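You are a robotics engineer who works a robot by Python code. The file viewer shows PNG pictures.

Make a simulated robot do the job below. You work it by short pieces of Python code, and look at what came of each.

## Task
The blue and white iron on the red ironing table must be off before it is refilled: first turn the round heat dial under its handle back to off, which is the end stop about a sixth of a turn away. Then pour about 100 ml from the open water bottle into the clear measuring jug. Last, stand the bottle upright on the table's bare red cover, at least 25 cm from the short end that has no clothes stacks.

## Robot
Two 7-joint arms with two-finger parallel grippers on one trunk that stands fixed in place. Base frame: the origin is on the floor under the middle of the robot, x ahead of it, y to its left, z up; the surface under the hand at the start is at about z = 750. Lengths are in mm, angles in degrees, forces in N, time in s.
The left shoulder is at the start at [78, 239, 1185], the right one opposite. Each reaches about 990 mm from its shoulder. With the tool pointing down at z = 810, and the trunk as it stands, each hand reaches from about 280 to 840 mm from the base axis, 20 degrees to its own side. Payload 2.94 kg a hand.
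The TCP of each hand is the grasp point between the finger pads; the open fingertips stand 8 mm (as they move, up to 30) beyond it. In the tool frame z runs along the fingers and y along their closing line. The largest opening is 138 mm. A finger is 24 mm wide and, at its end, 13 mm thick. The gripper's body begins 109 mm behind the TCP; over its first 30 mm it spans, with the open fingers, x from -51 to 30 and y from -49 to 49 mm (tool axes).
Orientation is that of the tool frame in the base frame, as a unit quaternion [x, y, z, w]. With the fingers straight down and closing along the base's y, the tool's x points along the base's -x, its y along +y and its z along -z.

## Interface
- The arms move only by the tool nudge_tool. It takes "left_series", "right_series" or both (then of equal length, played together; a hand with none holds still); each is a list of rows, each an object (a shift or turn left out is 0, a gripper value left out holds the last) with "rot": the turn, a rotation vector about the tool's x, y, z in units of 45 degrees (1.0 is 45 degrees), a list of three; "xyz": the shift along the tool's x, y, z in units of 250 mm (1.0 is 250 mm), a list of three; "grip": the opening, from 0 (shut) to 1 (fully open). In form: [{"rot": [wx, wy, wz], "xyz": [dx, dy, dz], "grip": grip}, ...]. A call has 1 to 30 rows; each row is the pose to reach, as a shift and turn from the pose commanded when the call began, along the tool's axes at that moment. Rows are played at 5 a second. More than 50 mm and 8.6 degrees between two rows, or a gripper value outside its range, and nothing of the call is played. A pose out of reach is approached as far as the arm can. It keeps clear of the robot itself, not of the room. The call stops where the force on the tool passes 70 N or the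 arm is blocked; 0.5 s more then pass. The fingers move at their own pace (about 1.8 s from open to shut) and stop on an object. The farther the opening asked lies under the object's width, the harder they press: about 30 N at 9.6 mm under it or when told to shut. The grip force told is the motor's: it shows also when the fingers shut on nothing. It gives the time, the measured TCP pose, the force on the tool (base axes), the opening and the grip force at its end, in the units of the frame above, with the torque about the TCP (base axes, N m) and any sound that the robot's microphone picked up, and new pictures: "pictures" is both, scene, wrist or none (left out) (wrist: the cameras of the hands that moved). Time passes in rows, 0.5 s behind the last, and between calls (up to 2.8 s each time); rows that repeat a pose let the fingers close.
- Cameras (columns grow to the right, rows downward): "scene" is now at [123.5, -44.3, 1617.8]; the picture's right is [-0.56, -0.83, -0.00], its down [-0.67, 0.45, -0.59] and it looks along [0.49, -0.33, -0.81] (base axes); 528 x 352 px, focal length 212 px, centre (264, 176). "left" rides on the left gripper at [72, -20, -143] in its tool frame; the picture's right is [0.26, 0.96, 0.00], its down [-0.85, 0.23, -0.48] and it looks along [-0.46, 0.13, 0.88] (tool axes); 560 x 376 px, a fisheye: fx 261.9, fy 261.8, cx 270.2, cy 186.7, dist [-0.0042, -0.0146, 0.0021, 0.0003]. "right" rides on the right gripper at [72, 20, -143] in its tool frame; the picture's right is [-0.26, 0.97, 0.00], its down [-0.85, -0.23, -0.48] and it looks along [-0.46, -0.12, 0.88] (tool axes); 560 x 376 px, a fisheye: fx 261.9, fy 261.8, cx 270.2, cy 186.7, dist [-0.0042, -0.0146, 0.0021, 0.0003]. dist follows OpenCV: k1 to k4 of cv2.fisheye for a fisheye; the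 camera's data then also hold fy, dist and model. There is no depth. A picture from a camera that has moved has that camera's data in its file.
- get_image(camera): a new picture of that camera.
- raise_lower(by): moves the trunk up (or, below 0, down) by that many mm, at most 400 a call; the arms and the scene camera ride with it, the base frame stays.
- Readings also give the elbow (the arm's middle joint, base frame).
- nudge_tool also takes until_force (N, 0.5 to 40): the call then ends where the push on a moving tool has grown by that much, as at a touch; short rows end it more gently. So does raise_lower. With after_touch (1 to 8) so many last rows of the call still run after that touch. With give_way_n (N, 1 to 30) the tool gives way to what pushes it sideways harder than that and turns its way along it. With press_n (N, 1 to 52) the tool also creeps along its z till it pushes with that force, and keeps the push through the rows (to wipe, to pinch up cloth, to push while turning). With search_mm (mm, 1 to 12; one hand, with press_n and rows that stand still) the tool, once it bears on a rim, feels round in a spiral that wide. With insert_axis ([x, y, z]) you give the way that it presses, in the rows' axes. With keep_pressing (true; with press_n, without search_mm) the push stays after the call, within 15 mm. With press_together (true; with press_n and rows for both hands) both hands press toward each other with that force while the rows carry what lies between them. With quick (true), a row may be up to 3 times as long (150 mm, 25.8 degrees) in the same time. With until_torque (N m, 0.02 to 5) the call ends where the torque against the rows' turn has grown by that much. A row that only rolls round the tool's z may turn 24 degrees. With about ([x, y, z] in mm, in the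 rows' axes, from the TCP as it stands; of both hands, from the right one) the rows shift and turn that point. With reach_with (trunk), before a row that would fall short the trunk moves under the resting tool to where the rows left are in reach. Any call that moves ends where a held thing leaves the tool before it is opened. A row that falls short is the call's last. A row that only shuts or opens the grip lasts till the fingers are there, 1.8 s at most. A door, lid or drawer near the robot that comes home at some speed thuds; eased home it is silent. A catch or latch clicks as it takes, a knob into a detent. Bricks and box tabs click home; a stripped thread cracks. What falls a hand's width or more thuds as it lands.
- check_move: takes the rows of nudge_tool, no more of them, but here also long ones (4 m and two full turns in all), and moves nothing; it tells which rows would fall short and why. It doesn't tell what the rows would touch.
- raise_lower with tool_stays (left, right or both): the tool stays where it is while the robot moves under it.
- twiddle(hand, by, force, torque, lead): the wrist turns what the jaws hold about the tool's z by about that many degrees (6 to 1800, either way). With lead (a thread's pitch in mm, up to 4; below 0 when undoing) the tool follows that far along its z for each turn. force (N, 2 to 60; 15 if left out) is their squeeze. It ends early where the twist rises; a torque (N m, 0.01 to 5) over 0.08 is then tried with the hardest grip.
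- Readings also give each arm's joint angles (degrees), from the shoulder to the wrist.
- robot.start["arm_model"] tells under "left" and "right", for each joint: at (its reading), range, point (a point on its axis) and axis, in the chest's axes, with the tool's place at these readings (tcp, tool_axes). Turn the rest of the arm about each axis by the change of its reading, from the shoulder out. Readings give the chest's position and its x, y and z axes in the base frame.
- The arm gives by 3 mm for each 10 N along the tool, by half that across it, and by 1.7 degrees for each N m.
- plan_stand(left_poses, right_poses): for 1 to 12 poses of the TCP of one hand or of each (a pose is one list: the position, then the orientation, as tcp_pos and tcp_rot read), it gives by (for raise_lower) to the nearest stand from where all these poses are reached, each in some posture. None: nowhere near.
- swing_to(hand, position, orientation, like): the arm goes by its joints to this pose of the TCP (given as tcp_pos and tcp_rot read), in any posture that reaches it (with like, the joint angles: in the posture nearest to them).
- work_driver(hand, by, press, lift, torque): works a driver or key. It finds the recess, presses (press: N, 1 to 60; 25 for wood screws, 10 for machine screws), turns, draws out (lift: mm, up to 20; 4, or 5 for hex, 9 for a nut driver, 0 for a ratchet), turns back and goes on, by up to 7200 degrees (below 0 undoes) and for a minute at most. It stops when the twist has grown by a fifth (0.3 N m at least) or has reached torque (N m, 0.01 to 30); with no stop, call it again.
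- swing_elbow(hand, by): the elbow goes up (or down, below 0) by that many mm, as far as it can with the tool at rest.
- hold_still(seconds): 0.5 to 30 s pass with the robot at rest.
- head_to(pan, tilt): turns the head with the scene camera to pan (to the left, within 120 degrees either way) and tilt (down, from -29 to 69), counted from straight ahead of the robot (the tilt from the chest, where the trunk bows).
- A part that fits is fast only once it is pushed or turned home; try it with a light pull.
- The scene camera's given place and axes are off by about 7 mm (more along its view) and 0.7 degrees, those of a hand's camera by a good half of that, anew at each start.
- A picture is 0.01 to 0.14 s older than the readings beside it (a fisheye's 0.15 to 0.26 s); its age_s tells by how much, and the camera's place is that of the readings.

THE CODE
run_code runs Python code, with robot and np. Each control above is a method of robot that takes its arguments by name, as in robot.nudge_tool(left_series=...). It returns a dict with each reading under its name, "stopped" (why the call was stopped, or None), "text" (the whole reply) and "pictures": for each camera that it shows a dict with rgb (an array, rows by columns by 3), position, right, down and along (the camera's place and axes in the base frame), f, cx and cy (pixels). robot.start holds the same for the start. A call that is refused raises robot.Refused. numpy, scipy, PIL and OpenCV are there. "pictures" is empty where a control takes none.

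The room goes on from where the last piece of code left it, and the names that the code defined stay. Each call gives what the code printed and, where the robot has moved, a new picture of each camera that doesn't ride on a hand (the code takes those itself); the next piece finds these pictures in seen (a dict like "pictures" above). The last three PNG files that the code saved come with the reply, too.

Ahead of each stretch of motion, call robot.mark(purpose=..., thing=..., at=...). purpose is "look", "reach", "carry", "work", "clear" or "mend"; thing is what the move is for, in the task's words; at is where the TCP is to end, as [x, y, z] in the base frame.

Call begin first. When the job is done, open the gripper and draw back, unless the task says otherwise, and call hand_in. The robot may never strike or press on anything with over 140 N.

Request:
begin()

```text
The code runs in /workdir/runs/start0.
clock: 0.0
left_tcp_pos: [623.8, -89.8, 1236.3]
left_tcp_rot: [0.0, 1.0, 0.001, 0.0]
left_ft_force: [0.0, 0.1, 0.9]
left_ft_torque: [0.02, 0.03, -0.04]
left_width: 137.6
left_grip_force: 0.0
left_joint angles: [120.3, 17.7, -57.0, 52.1, 100.8, -115.2, 66.4]
left_elbow: [408.2, 158.3, 1341.3]
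right_tcp_pos: [338.2, -382.5, 1196.2]
right_tcp_rot: [0.0, 1.0, 0.0, 0.0]
right_ft_force: [0.0, 0.3, -0.1]
right_ft_torque: [-0.03, 0.03, -0.02]
right_width: 137.7
right_grip_force: 0.0
right_joint angles: [63.1, 106.6, -20.2, 111.7, -58.0, 115.2, -143.2]
right_elbow: [117.3, -597.6, 1288.1]
trunk travel left (down, up): [-329.0, 405.0]
chest position: [35.9, -0.2, 1156.7]
chest axes: [[0.995, 0.0002, -0.1], [-0.0002, 1.0, 0.0004], [0.1, -0.0004, 0.995]]
head pan, tilt: [-34.0, 54.0]
at 0 s; pictures: scene
```

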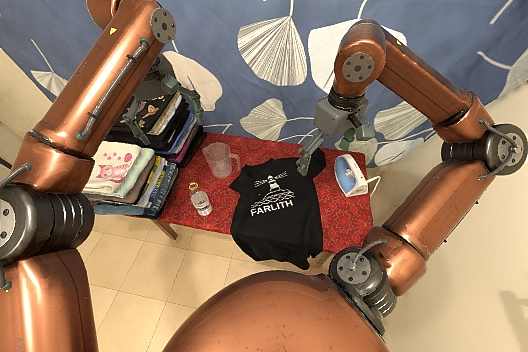

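```python
import numpy as np, cv2
from PIL import Image
print(robot.start.keys())
print(robot.start['text'])
print(robot.start['arm_model'])
P={}
for c in ['scene','left','right']:
    r=robot.get_image(camera=c)
    p=r['pictures'][c]; P[c]=p
    print(c,{k:v for k,v in p.items() if k!='rgb'})
    Image.fromarray(p['rgb']).resize((p['rgb'].shape[1]*3,p['rgb'].shape[0]*3),Image.LANCZOS).save(c+'.png')
```

```text
dict_keys(['stopped', 'text', 'clock', 'left_tcp_pos', 'left_tcp_rot', 'left_ft_force', 'left_ft_torque', 'left_width', 'left_grip_force', 'left_joint angles', 'left_elbow', 'right_tcp_pos', 'right_tcp_rot', 'right_ft_force', 'right_ft_torque', 'right_width', 'right_grip_force', 'right_joint angles', 'right_elbow', 'trunk travel left (down, up)', 'chest position', 'chest axes', 'head pan, tilt', 'pictures', 'arm_model'])
clock: 0.0
left_tcp_pos: [623.8, -89.8, 1236.3]
left_tcp_rot: [0.0, 1.0, 0.001, 0.0]
left_ft_force: [0.0, 0.1, 0.9]
left_ft_torque: [0.02, 0.03, -0.04]
left_width: 137.6
left_grip_force: 0.0
left_joint angles: [120.3, 17.7, -57.0, 52.1, 100.8, -115.2, 66.4]
left_elbow: [408.2, 158.3, 1341.3]
right_tcp_pos: [338.2, -382.5, 1196.2]
right_tcp_rot: [0.0, 1.0, 0.0, 0.0]
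right_ft_force: [0.0, 0.3, -0.1]
right_ft_torque: [-0.03, 0.03, -0.02]
right_width: 137.7
right_grip_force: 0.0
right_joint angles: [63.1, 106.6, -20.2, 111.7, -58.0, 115.2, -143.2]
right_elbow: [117.3, -597.6, 1288.1]
trunk travel left (down, up): [-329.0, 405.0]
chest position: [35.9, -0.2, 1156.7]
chest axes: [[0.995, 0.0002, -0.1], [-0.0002, 1.0, 0.0004], [0.1, -0.0004, 0.995]]
head pan, tilt: [-34.0, 54.0]
{'left': {'at': [120.28, 17.65, -56.98, 52.1, 100.84, -115.17, 66.4], 'range': [[-66.0, 170.0], [-23.0, 147.0], [-147.0, 147.0], [2.0, 144.0], [-164.0, 164.0], [-115.0, 115.0], [-172.0, 172.0]], 'point': [[19.6, 175.4, 0.0], [38.5, 239.7, 31.4], [135.5, 223.8, 85.8], [353.2, 157.0, 219.3], [415.2, 80.1, 278.2], [549.7, -88.6, 392.3], [555.2, -88.6, 337.5]], 'axis': [[0.0001, -0.9555, -0.2951], [-0.5045, -0.2548, 0.8249], [-0.8634, 0.1411, -0.4844], [0.4268, -0.3077, -0.8504], [-0.318, 0.8292, -0.4596], [-0.9117, -0.4005, -0.0915], [-0.1, 0.0003, 0.995]], 'slides': [False, False, False, False, False, False, False], 'tcp': [575.4, -88.7, 136.6], 'tool_axes': [[-0.995, -0.0002, -0.1], [-0.0001, 1.0, -0.0003], [0.1, -0.0003, -0.995]]}, 'right': {'at': [63.1, 106.61, -20.25, 111.65, -58.0, 115.16, -143.15], 'range': [[-66.0, 170.0], [-23.0, 147.0], [-147.0, 147.0], [2.0, 144.0], [-164.0, 164.0], [-115.0, 115.0], [-172.0, 172.0]], 'point': [[19.6, -174.5, 0.2], [39.1, -244.9, 11.7], [40.1, -352.3, 44.4], [65.7, -596.5, 141.4], [149.5, -562.2, 212.3], [269.7, -382.2, 324.8], [275.2, -382.2, 270.1]], 'axis': [[-0.0001, -0.9552, 0.2959], [-0.4521, -0.2639, -0.852], [0.0089, -0.9565, 0.2915], [-0.6803, 0.2079, 0.7029], [0.6779, 0.5431, 0.4955], [-0.5968, 0.8001, -0.0604], [0.1003, -0.0003, -0.995]], 'slides': [False, False, False, False, False, False, False], 'tcp': [295.5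, -382.3, 69.1], 'tool_axes': [[-0.995, -0.0002, -0.1003], [-0.0002, 1.0, -0.0003], [0.1003, -0.0003, -0.995]]}}
scene {'position': array([ 123.5,  -44.3, 1617.8]), 'right': array([-5.596e-01, -8.287e-01, -2.000e-04]), 'down': array([-0.6704,  0.4528, -0.5878]), 'along': array([ 0.4872, -0.3288, -0.809 ]), 'f': 212.1, 'cx': 264.0, 'cy': 176.0, 'age_s': 0.035}
left {'position': array([ 549.6, -110.4, 1378.7]), 'right': array([-0.2607,  0.9654,  0.001 ]), 'down': array([0.849 , 0.2288, 0.4761]), 'along': array([ 0.4594,  0.1249, -0.8794]), 'f': 261.9, 'cx': 270.2, 'cy': 186.7, 'fy': 261.8, 'dist': array([-0.0042, -0.0146,  0.0021,  0.0003]), 'model': 'fisheye', 'age_s': 0.175}
right {'position': array([ 266.3, -363.1, 1340.5]), 'right': array([0.2611, 0.9653, 0.0018]), 'down': array([ 0.8489, -0.2305,  0.4756]), 'along': array([ 0.4595, -0.1226, -0.8797]), 'f': 261.9, 'cx': 270.2, 'cy': 186.7, 'fy': 261.8, 'dist': array([-0.0042, -0.0146,  0.0021,  0.0003]), 'model': 'fisheye', 'age_s': 0.21}
at 0 s; pictures: scene.png, left.png, right.png
```

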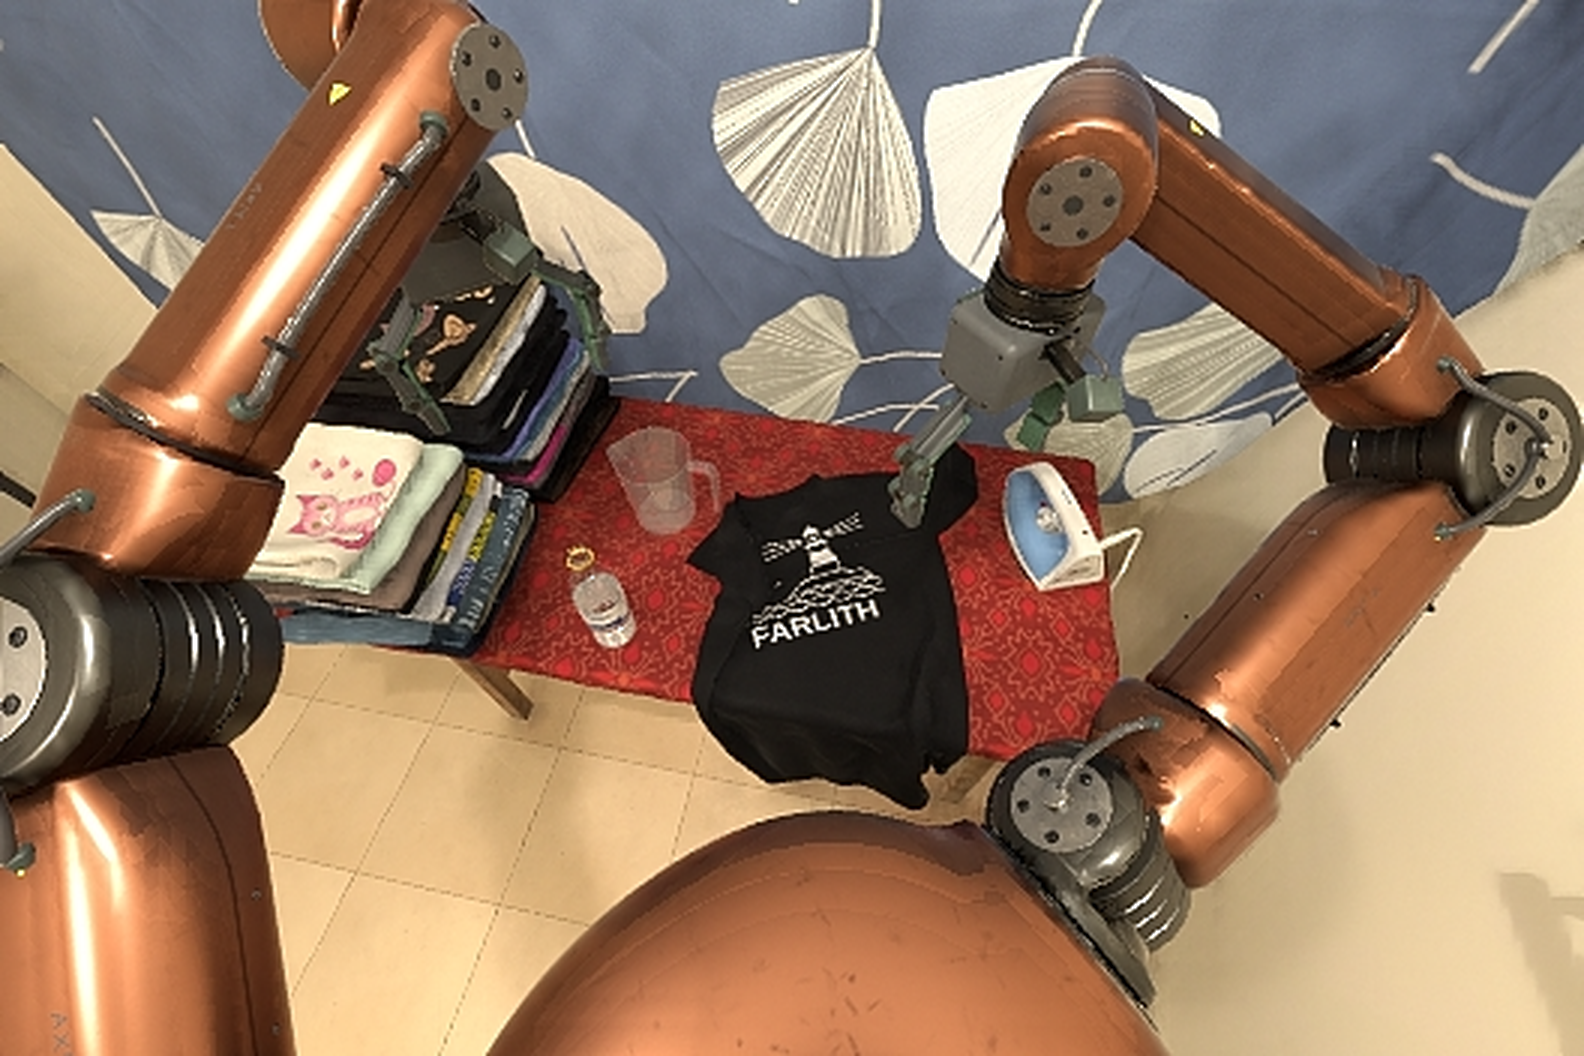

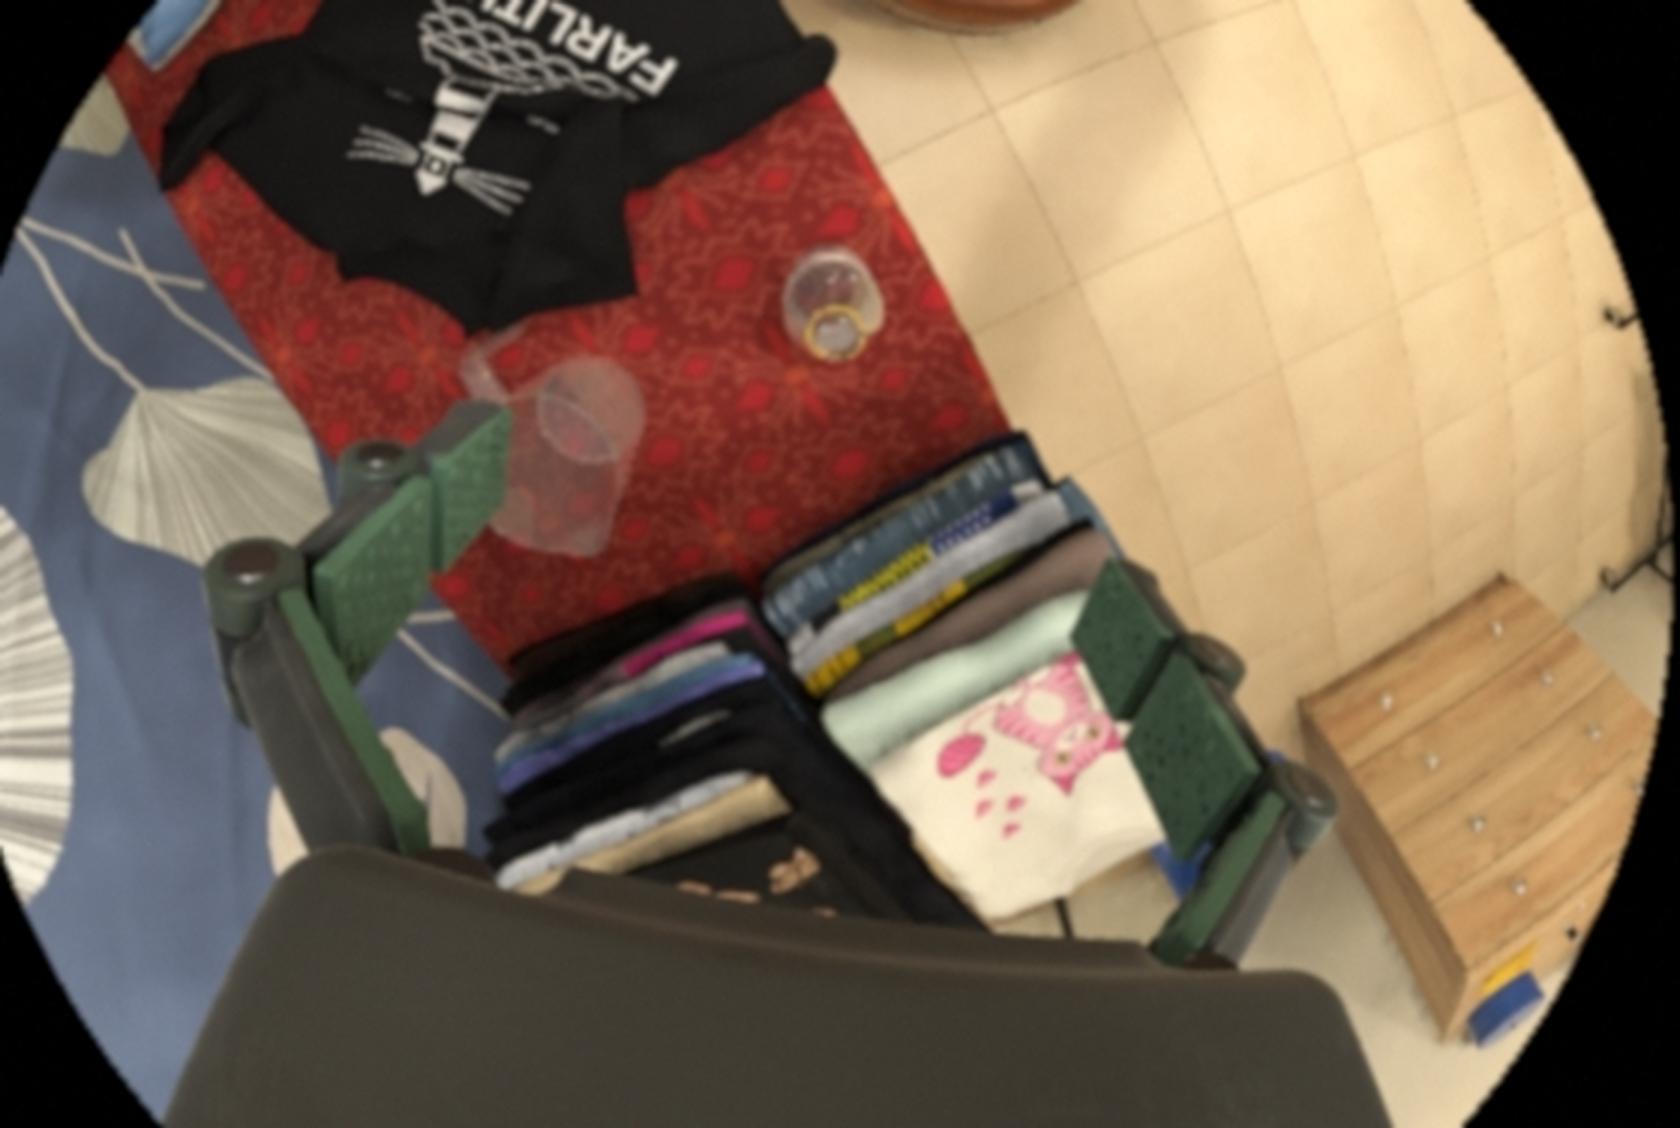

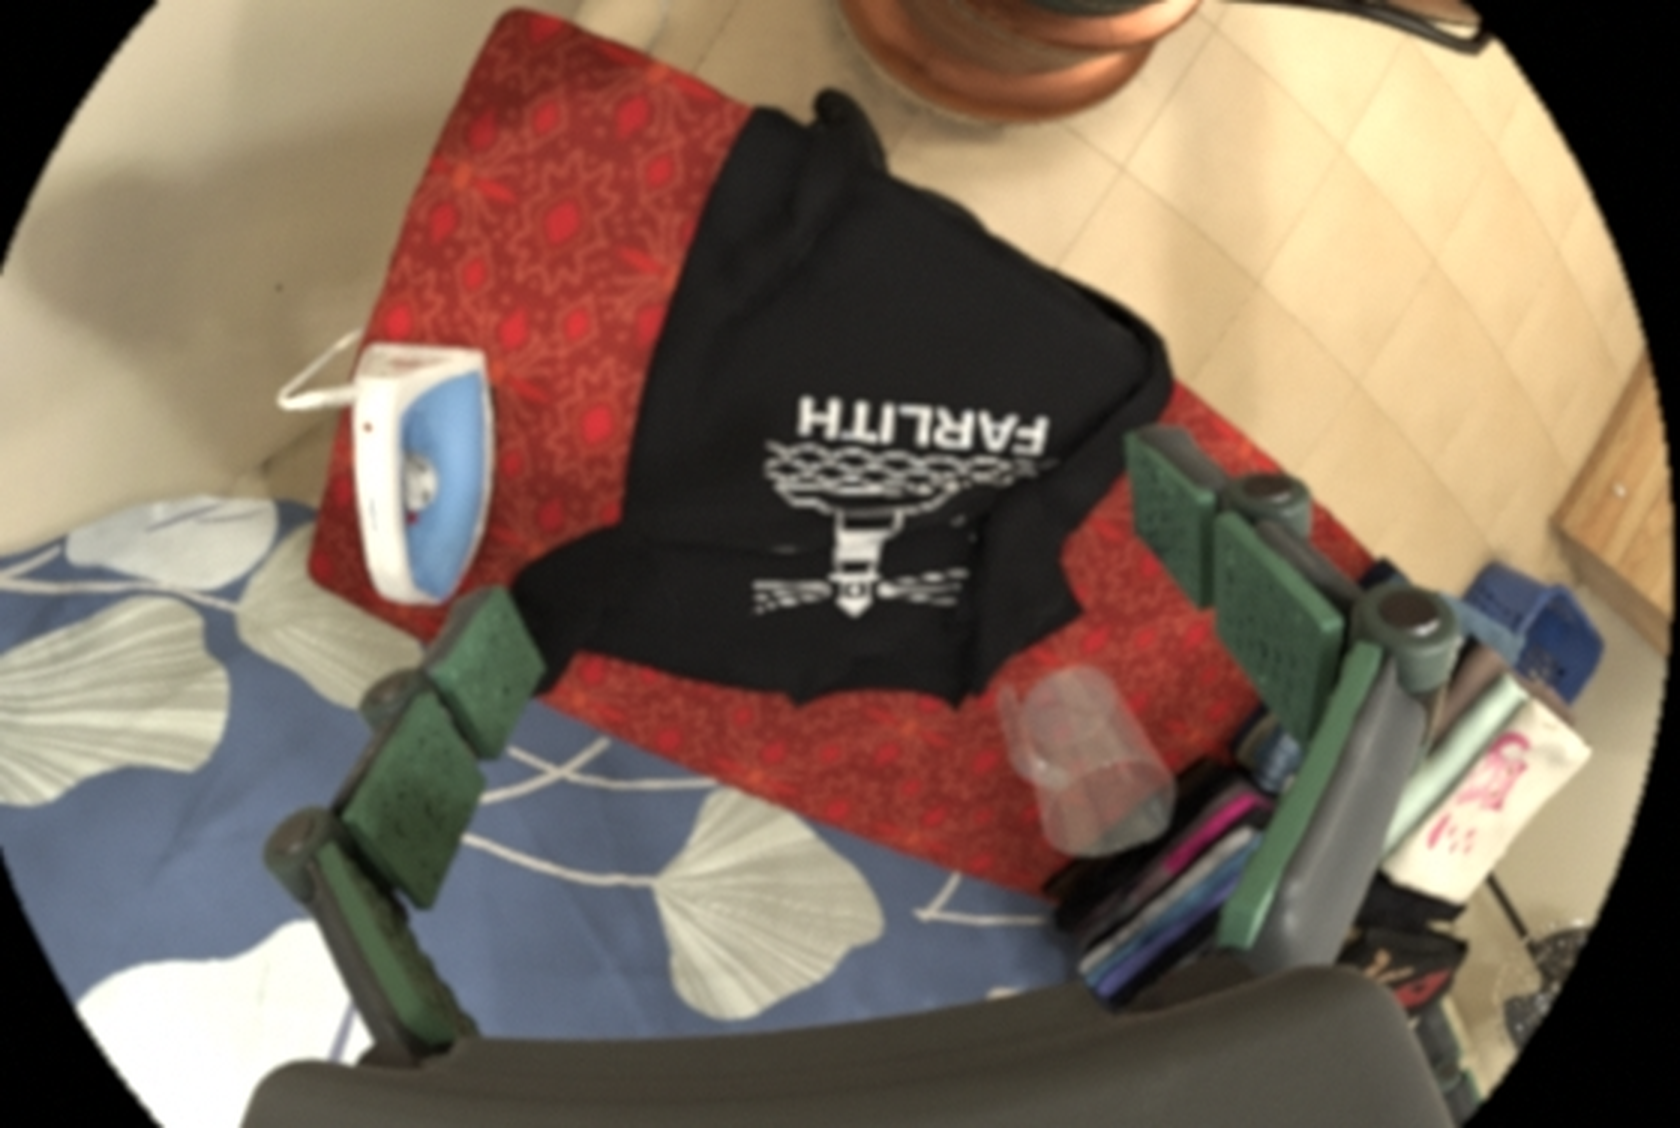

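```python
from scipy.spatial.transform import Rotation as R
def ray(p,u,v):
    if p.get('model')=='fisheye':
        K=np.array([[p['f'],0,p['cx']],[0,p['fy'],p['cy']],[0,0,1]])
        x,y=cv2.fisheye.undistortPoints(np.array([[[u,v]]],float),K,np.array(p['dist'],float))[0,0]
    else:
        x=(u-p['cx'])/p['f'];y=(v-p['cy'])/p['f']
    d=x*np.array(p['right'])+y*np.array(p['down'])+np.array(p['along'])
    return np.array(p['position'],float),d/np.linalg.norm(d)
def onz(p,u,v,z):
    o,d=ray(p,u,v); return o+d*(z-o[2])/d[2]
def proj(p,X):
    X=np.atleast_2d(np.array(X,float))-p['position']
    c=np.stack([X@p['right'],X@p['down'],X@p['along']],1)
    if p.get('model')=='fisheye':
        r=np.hypot(c[:,0],c[:,1]); th=np.arctan2(r,c[:,2]); k=p['dist']
        td=th*(1+k[0]*th**2+k[1]*th**4+k[2]*th**6+k[3]*th**8)
        s=td/np.maximum(r,1e-9)
        return np.stack([p['f']*c[:,0]*s+p['cx'],p['fy']*c[:,1]*s+p['cy']],1)
    return np.stack([p['f']*c[:,0]/c[:,2]+p['cx'],p['f']*c[:,1]/c[:,2]+p['cy']],1)
def tri(obs):
    A=np.zeros((3,3));b=np.zeros(3);rs=[]
    for p,u,v in obs:
        o,d=ray(p,u,v);M=np.eye(3)-np.outer(d,d);A+=M;b+=M@o;rs.append((o,M))
    X=np.linalg.solve(A,b)
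    return X,[round(float(np.linalg.norm(M@(X-o))),1) for o,M in rs]
def crop(p,x0,y0,x1,y1,s,name,grid=10,pts=None,rgb=None):
    im=(p['rgb'] if rgb is None else rgb)[y0:y1,x0:x1]
    im=cv2.resize(im,None,fx=s,fy=s,interpolation=cv2.INTER_CUBIC).copy()
    if grid:
        for x in range((x0//grid+1)*grid,x1,grid):
            X=int((x-x0+.5)*s); cv2.line(im,(X,0),(X,8),(0,255,0),1); cv2.putText(im,str(x),(X-12,20),0,0.4,(0,255,0),1)
        for y in range((y0//grid+1)*grid,y1,grid):
            Y=int((y-y0+.5)*s); cv2.line(im,(0,Y),(8,Y),(0,255,0),1); cv2.putText(im,str(y),(10,Y+4),0,0.4,(0,255,0),1)
    if pts is not None:
        for u,v in pts:
            cv2.circle(im,(int((u-x0+.5)*s),int((v-y0+.5)*s)),2,(0,255,0),-1)
    Image.fromarray(im).save(name)
    return im
def avg(c,n=8):
    ps=[robot.get_image(camera=c)['pictures'][c] for i in range(n)]
    p=dict(ps[-1]); p['rgb']=np.mean([q['rgb'].astype(float) for q in ps],0).round().astype(np.uint8); return p
S0=avg('scene');L0=avg('left');R0=avg('right')
crop(S0,320,140,390,210,14,'a.png')
crop(R0,85,100,185,215,10,'b.png')
crop(S0,175,130,255,225,11,'c.png')
```

```text
at 0 s; pictures: a.png, b.png, c.png
```

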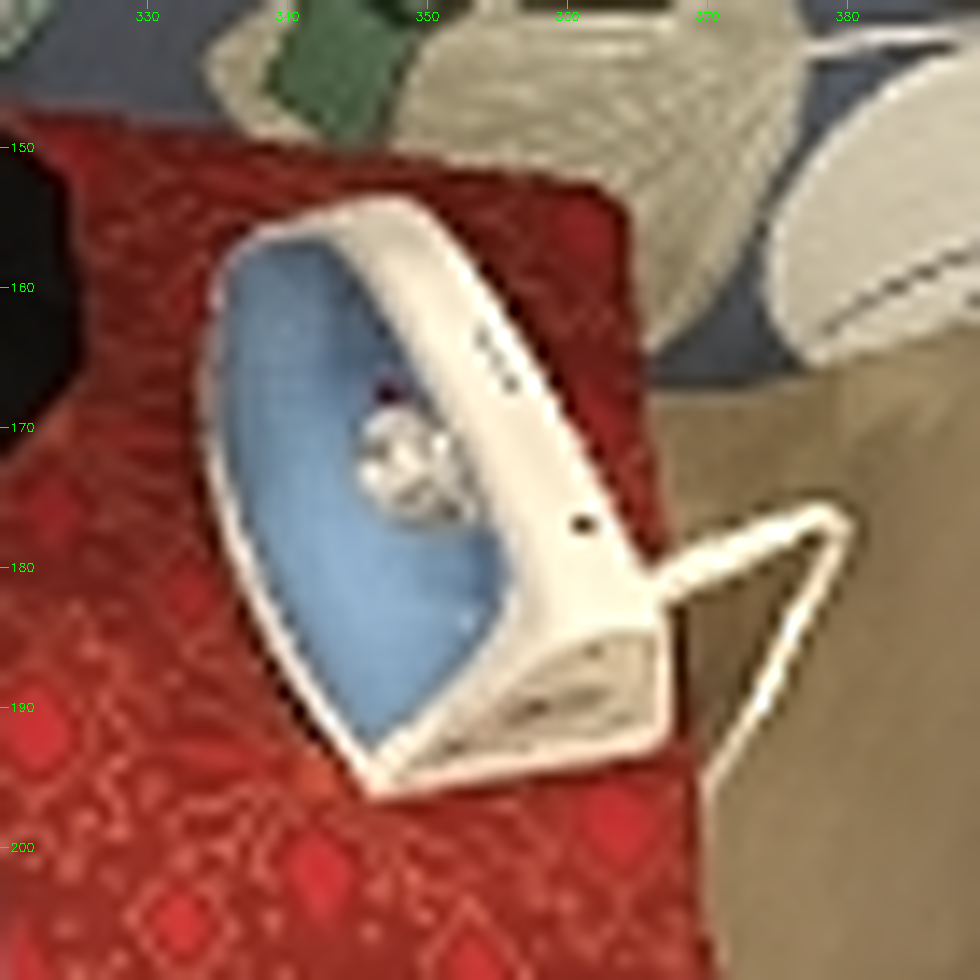

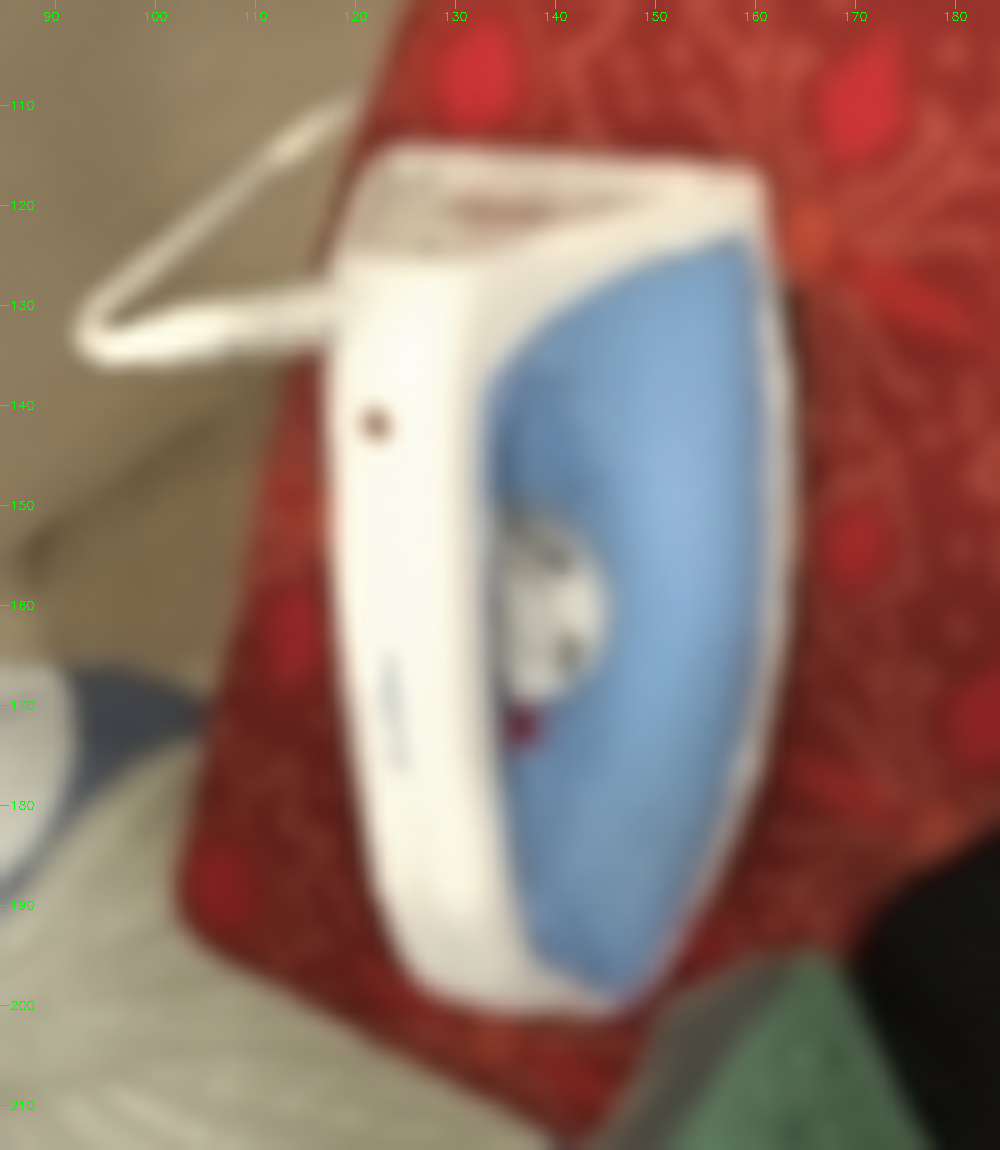

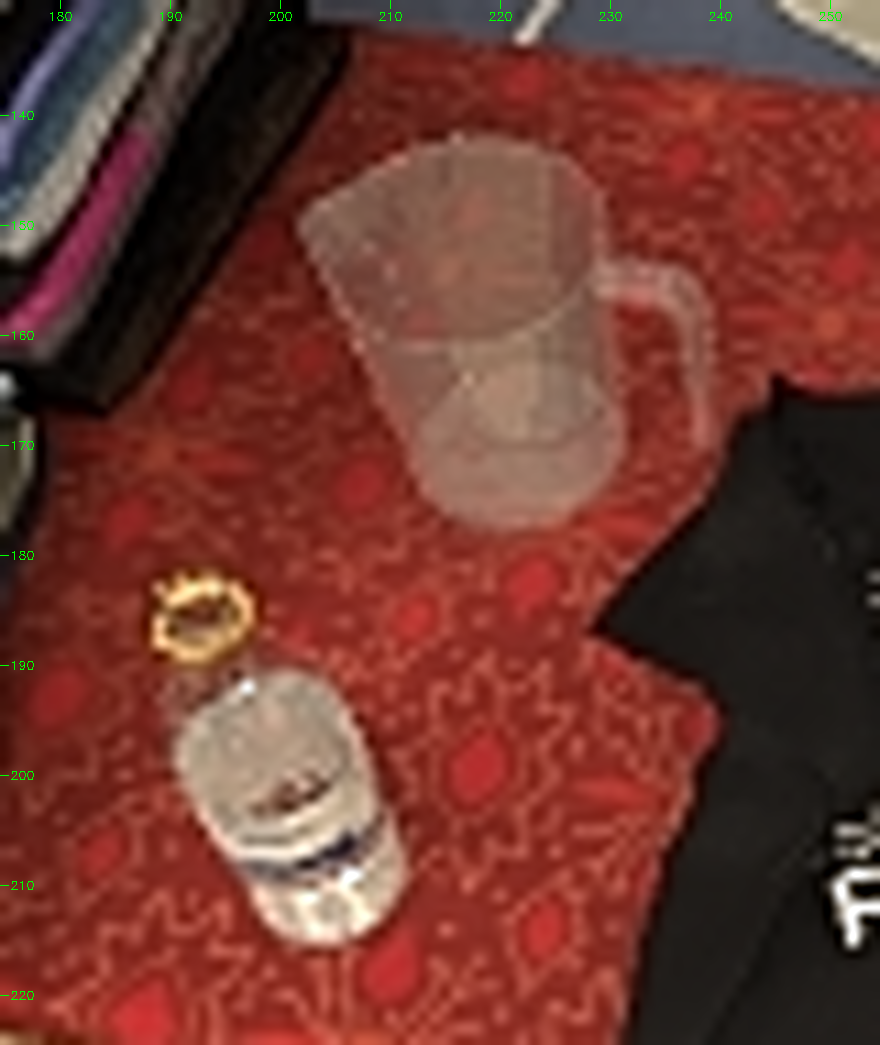

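```python
print('red mark',tri([(S0,347.3,167.5),(R0,136.7,172)]))
print('lamp',tri([(S0,361.1,177),(R0,122,142)]))
print('corner',tri([(S0,364,153.5),(R0,102.5,192.5)]))
print('heel corner',tri([(S0,346,196.3),(R0,161,116.5)]))
print('heel corner2',tri([(S0,367,192.5),(R0,122.5,114)]))
print('flower',tri([(S0,342.5,202),(R0,170,110.5)]),tri([(S0,363.7,198.2),(R0,132,107)]))
for n,uv in dict(c1=(364.5,153),c2=(373,226),f1=(207,133),n1=(160,220),n2=(230,233),n3=(335,253),bot=(205,209.5),jug=(221.5,170)).items():
    print(n,onz(S0,*uv,750).round(1))
print(onz(R0,170,3,750))
crop(L0,145,70,310,200,7,'a.png')
crop(R0,320,205,410,300,10,'b.png')
# top view
def top(p,x0,x1,y0,y1,z,s=1):
    xs=np.arange(x1,x0,-1/s);ys=np.arange(y1,y0,-1/s)
    X,Y=np.meshgrid(xs,ys,indexing='ij')
    uv=proj(p,np.stack([X.ravel(),Y.ravel(),np.full(X.size,z)],1)).astype(np.float32)
    im=cv2.remap(p['rgb'],uv[:,0].reshape(X.shape),uv[:,1].reshape(X.shape),cv2.INTER_CUBIC)
    g=100 if s<2 else (20 if s<6 else 10)
    for x in range(int(np.ceil(x0/g)*g),int(x1),g):
        r=int((x1-x)*s);cv2.line(im,(0,r),(10,r),(0,255,0),1);cv2.putText(im,str(x),(12,r+4),0,.4,(0,255,0),1)
    for y in range(int(np.ceil(y0/g)*g),int(y1),g):
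        c=int((y1-y)*s);cv2.line(im,(c,0),(c,10),(0,255,0),1);cv2.putText(im,str(y),(c-15,22),0,.4,(0,255,0),1)
    return im
Image.fromarray(top(S0,-100,1100,-1000,400,750,0.9)).save('c.png')
```

```text
red mark (array([ 422.02102503, -738.54357202,  810.47998345]), [5.0, 5.0])
lamp (array([ 328.57842859, -691.32407825,  878.74379366]), [4.3, 4.3])
corner (array([ 446.56372191, -892.99636334,  796.05899771]), [3.3, 3.3])
heel corner (array([ 319.32186441, -629.97921363,  785.26189141]), [4.0, 4.0])
heel corner2 (array([ 276.50339127, -711.62073173,  804.19864489]), [4.7, 4.7])
flower (array([ 316.89234772, -621.89592349,  743.96181963]), [3.7, 3.7]) (array([ 270.93765597, -701.00750821,  770.76272893]), [4.1, 4.1])
c1 [ 466.7 -941.5  750. ]
c2 [ 161.6 -637.6  750. ]
f1 [1096.6 -293.3  750. ]
n1 [703.9 115.6 750. ]
n2 [ 479.6 -111.   750. ]
n3 [ 171.4 -419.3  750. ]
bot [640.2 -70.1 750. ]
jug [ 800.7 -236.6  750. ]
[  65.59319946 -539.57535352  750.        ]
at 0 s; pictures: a.png, b.png, c.png
```

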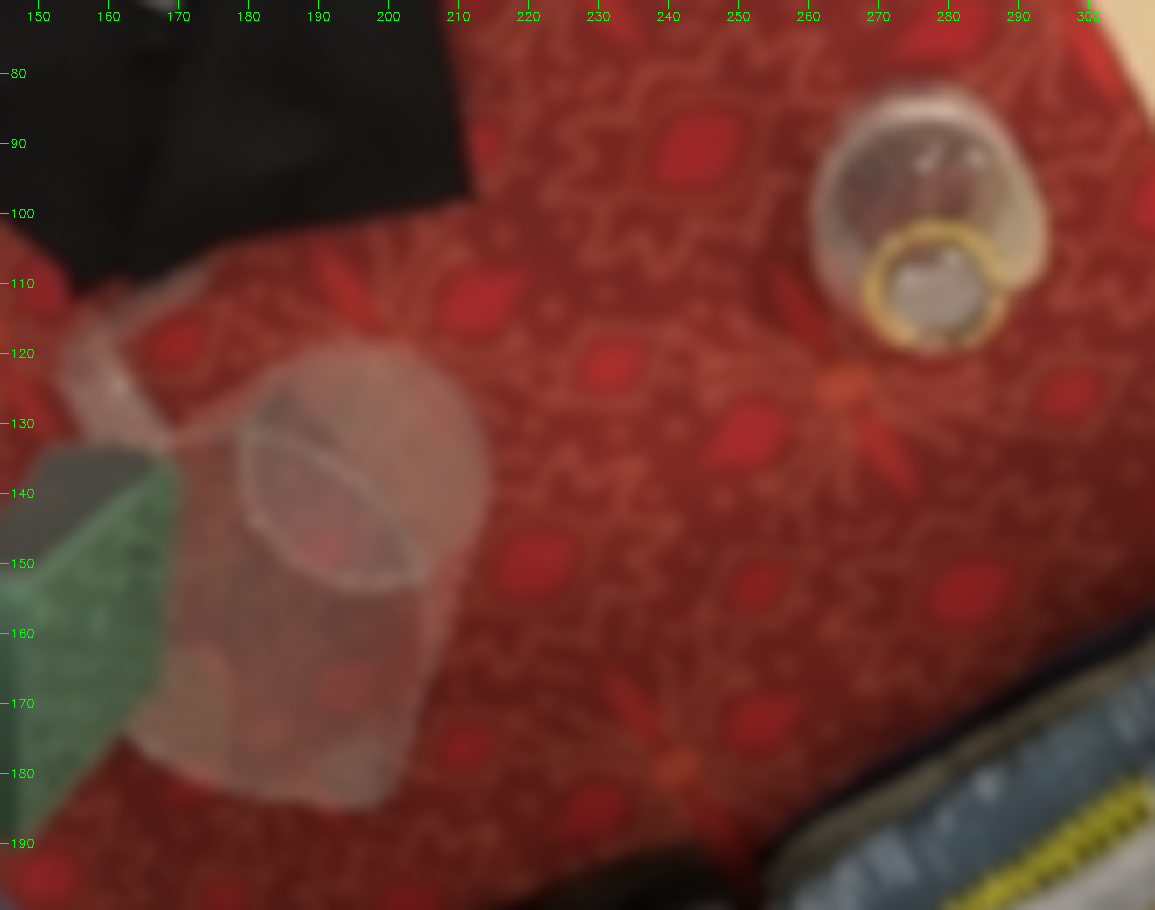

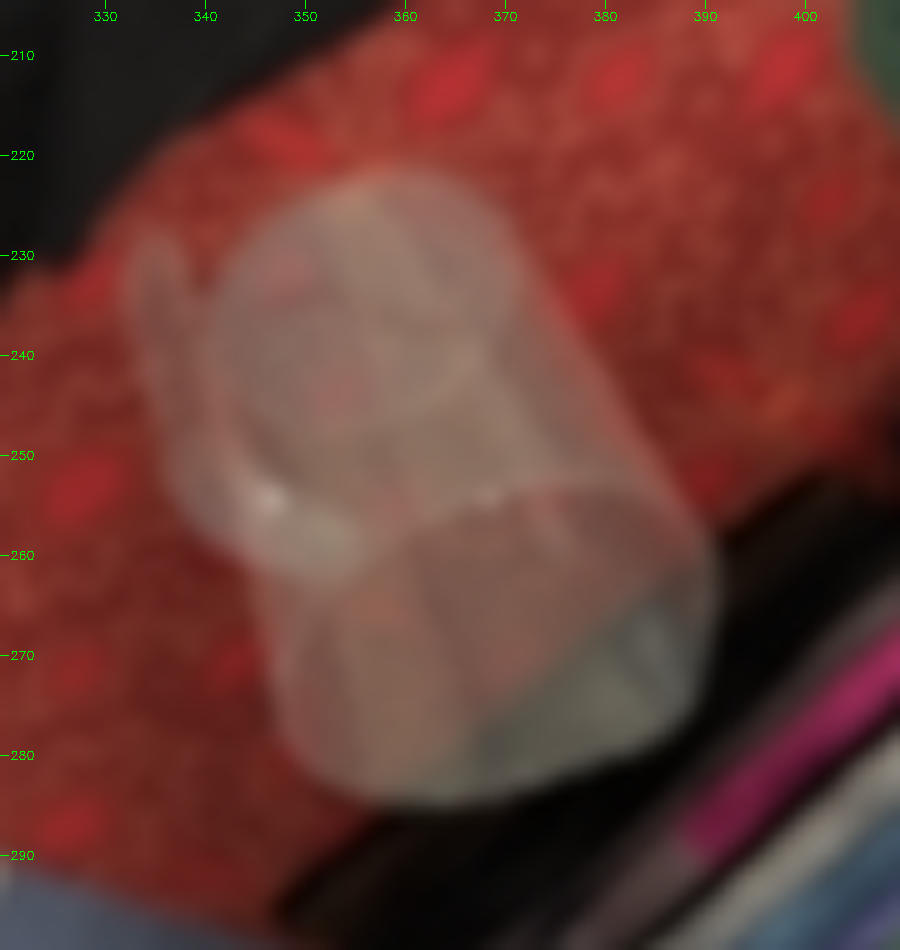

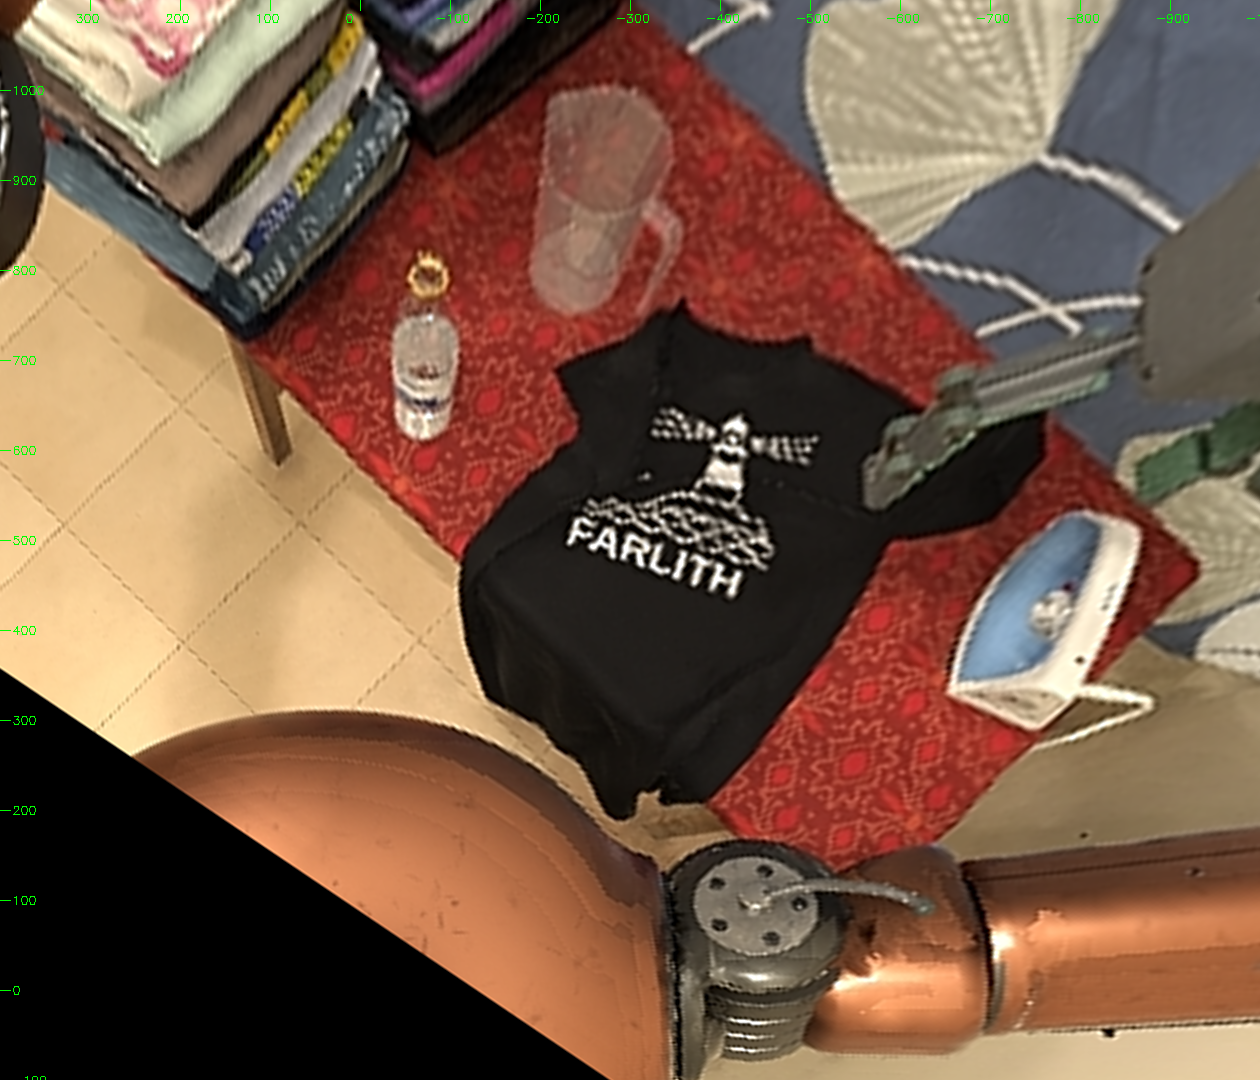

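```python
Image.fromarray(top(R0,-100,1100,-1000,400,750,0.9)).save('a.png')
Image.fromarray(top(L0,-100,1100,-1000,400,750,0.9)).save('b.png')
print('bottle ring',tri([(S0,192.8,185.7),(L0,278,110.7)]))
print('jug base',tri([(S0,221.5,170),(L0,196.5,136.3),(R0,356,234)]))
print('jug spout',tri([(S0,201.7,150),(L0,198.5,185),(R0,387.5,277.5)]))
print('sleeve',tri([(S0,228,186.7),(L0,212.2,98.3)]))
print('flower',tri([(S0,218,199.3),(L0,244,91)]))
print('flower',tri([(S0,223,182.7),(L0,213,112.3),(R0,364.5,213)]))
```

```text
bottle ring (array([631.95551305, -71.37496394, 956.94632368]), [3.5, 3.5])
jug base (array([ 784.36539513, -237.99309282,  764.84852278]), [6.3, 4.5, 4.1])
jug spout (array([ 836.31256504, -187.74015026,  905.38028127]), [7.3, 4.2, 7.4])
sleeve (array([ 674.13951888, -212.98332456,  775.92984662]), [2.7, 2.7])
flower (array([ 641.67938016, -143.97799554,  771.12218708]), [3.4, 3.4])
flower (array([ 713.6058516 , -207.98915523,  764.96409456]), [4.9, 3.8, 4.4])
at 0 s; pictures: a.png, b.png
```

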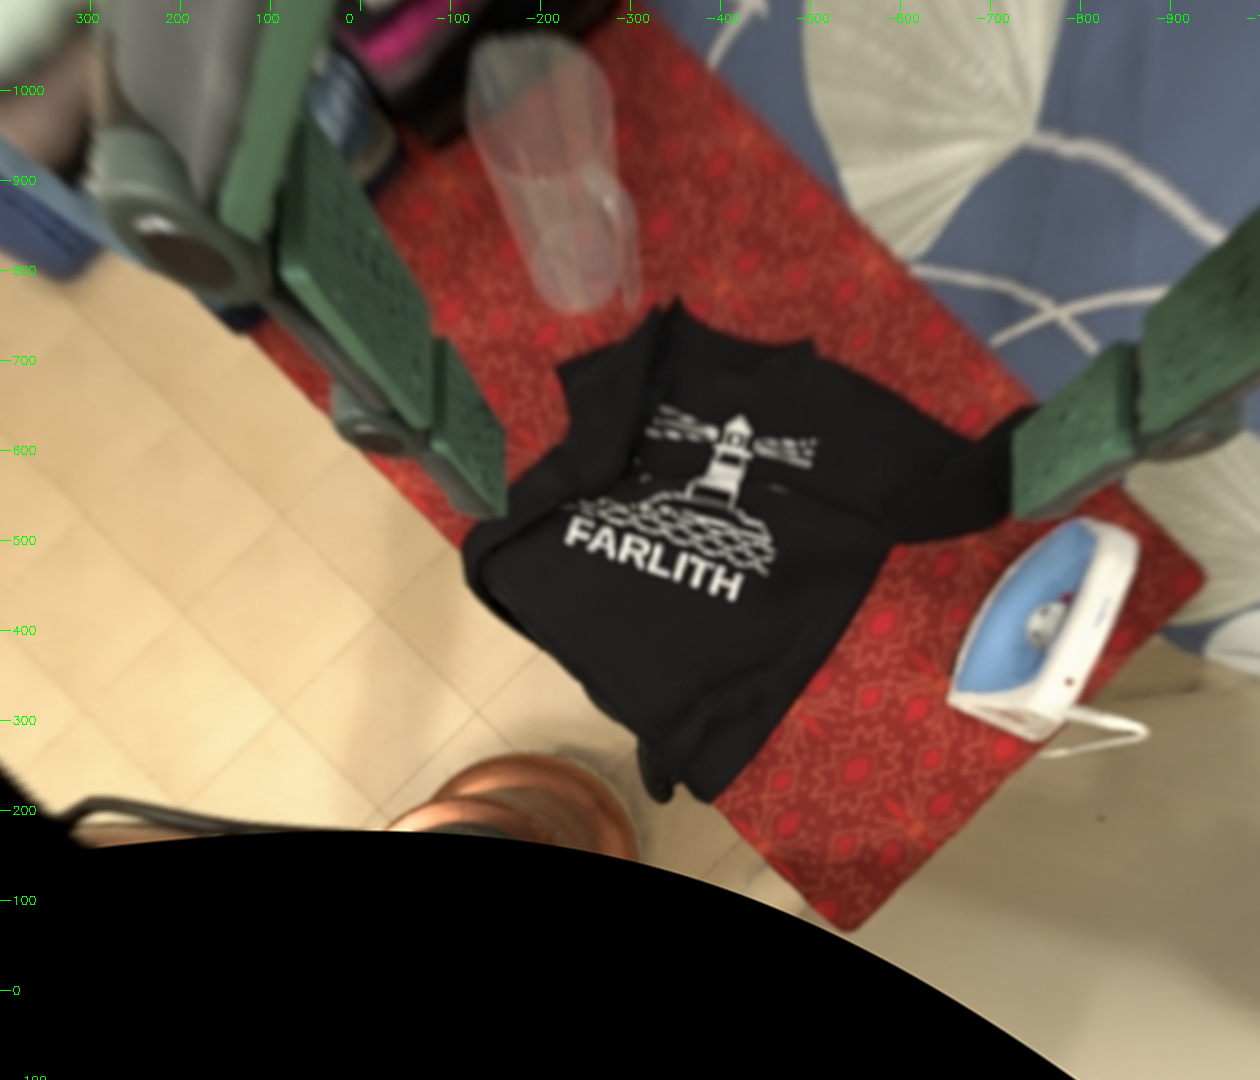

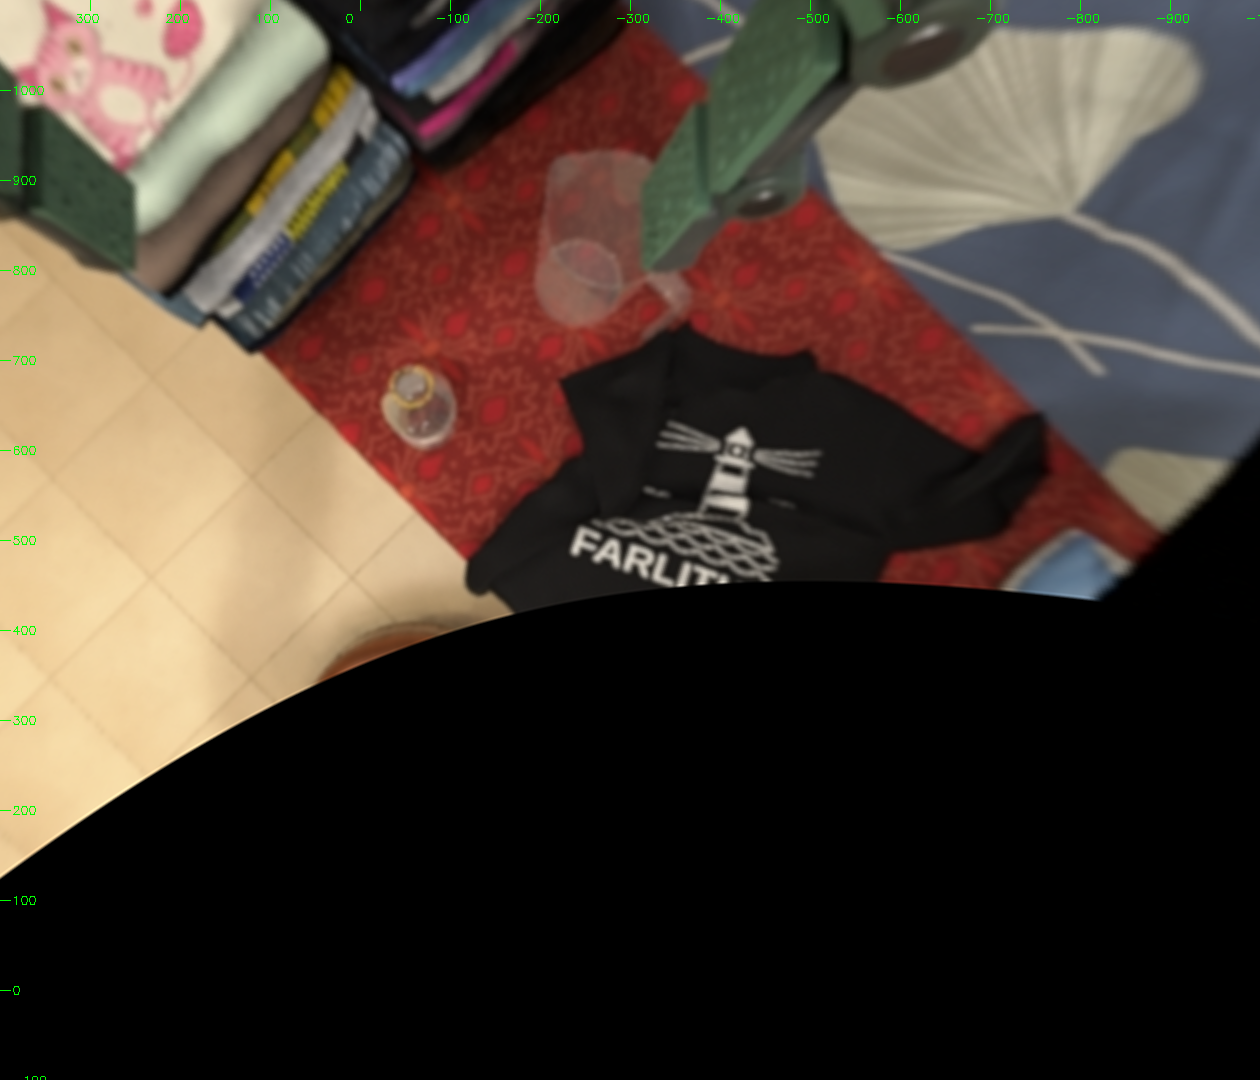

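```python
from scipy.optimize import least_squares
AM=robot.start['arm_model']
state=dict(robot.start)
def upd(r):
    for k,v in r.items():
        if k not in('pictures',): state[k]=v
    return r
def fk(hand,q,chest=None,axes=None,pts=False):
    m=AM[hand]; cp=np.array(state['chest position'] if chest is None else chest); ca=np.array(state['chest axes'] if axes is None else axes).T
    Rm=np.eye(3);t=np.zeros(3);P_=[]
    for i in range(7):
        a=np.array(m['axis'][i]);p=np.array(m['point'][i]);a=a/np.linalg.norm(a)
        P_.append(cp+ca@(Rm@p+t))
        Ri=R.from_rotvec(a*np.radians(q[i]-m['at'][i])).as_matrix()
        t=Rm@(p-Ri@p)+t;Rm=Rm@Ri
    pos=cp+ca@(Rm@np.array(m['tcp'])+t); rot=ca@Rm@np.array(m['tool_axes']).T
    return (pos,rot,np.array(P_)) if pts else (pos,rot)
print(fk('right',AM['right']['at'],pts=True))
def ik(hand,pos,rot,q0,w=0.02,chest=None):
    rg=np.array(AM[hand]['range']); q0=np.clip(np.array(q0,float),rg[:,0]+.01,rg[:,1]-.01)
    def f(q):
        p,r=fk(hand,q,chest)
        return np.r_[p-pos,300*R.from_matrix(r@rot.T).as_rotvec(),w*(q-q0)]
    s=least_squares(f,q0,bounds=(rg[:,0],rg[:,1]))
    return s.x,np.linalg.norm(s.fun[:6])
def side(az,pitch,roll=0):
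    a=np.radians(az);p=np.radians(pitch)
    z=np.array([np.cos(a)*np.cos(p),np.sin(a)*np.cos(p),-np.sin(p)])
    x=np.array([np.cos(a)*np.sin(p),np.sin(a)*np.sin(p),np.cos(p)])
    M=np.stack([x,np.cross(z,x),z],1)
    return M@R.from_rotvec([0,0,np.radians(roll)]).as_matrix()
D=np.array([398,-726,812.])
rng=np.random.default_rng(0)
rg=np.array(AM['right']['range'])
for az in (-148,-118,-88):
    for pitch in (20,):
        print(az,pitch,'from now',*[np.round(x,0) for x in ik('right',D,side(az,pitch),state['right_joint angles'])])
        for k in range(8):
            q,e=ik('right',D,side(az,pitch),rng.uniform(rg[:,0],rg[:,1]))
            if e<1: print('   ',q.round(0),fk('right',q,pts=True)[2][3].round(0))
```

```text
(array([ 336.90896, -382.46854, 1195.75158]), array([[-1.00005496e+00, -4.29000000e-04,  2.98560000e-04],
       [-3.58880000e-04,  1.00000008e+00,  1.18060000e-04],
       [-2.98580000e-04,  1.21500000e-04, -1.00005512e+00]]), array([[  55.4569 , -174.69616, 1154.8692 ],
       [  76.02348, -245.09686, 1164.33354],
       [  80.30996, -352.50974, 1196.72708],
       [ 115.5308 , -596.74342, 1290.5844 ],
       [ 205.99494, -562.45502, 1352.76362],
       [ 336.80794, -382.47598, 1452.75312],
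       [ 336.81044, -382.453  , 1397.77662]]))
-148 20 from now [  93.   65. -147.   82.  -91.   87. -172.] 173.0
    [  73.   21.  134.   44. -164.  -81.  -60.] [ 415. -328. 1024.]
    [  58.   19.   88.   37. -118.  -94.  -72.] [ 372. -344.  954.]
    [  65.   18.  111.   40. -141.  -87.  -67.] [ 394. -330.  984.]
    [  55.   19.   80.   36. -110.  -97.  -73.] [ 364. -350.  946.]
    [  61.   66.  -94.   62.   75. -115.  -23.] [ 306. -533. 1091.]
-118 20 from now [  91.   64. -147.   94. -115.   86. -172.] 131.0
    [  17.   36.   -1.   78.  -32. -115.  -80.] [ 167. -462.  864.]
    [ 87.   8. 146.  88. 164. -32. -46.] [ 442. -215. 1080.]
    [  47.   78.  -80.   94.   47. -113.  -25.] [ 225. -585. 1102.]
    [  41.   75.  -56.   79. -148.  115.  129.] [ 223. -583. 1086.]
-88 20 from now [  86.   65. -147.  104. -142.   90. -172.] 99.0
    [  -3.   53.  -13.  104.  -19. -101.  -75.] [  44. -544.  923.]
    [  96.   73. -147.   99. -135.   81.  159.] [ 312. -530. 1237.]
    [ 12.   2.  47. 116. 133.  66.  40.] [ 118. -282.  785.]
    [  91.    8.  147.   96.  -97.   20. -162.] [ 447. -210. 1105.]
    [ 88.   3. 131. 111.  16. -15.  90.] [ 441. -187. 1086.]
    [ 82.  -3. 123. 102. -32.  -6. 145.] [ 422. -165. 1039.]
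at 0 s; pictures: none, as the robot has not moved
```

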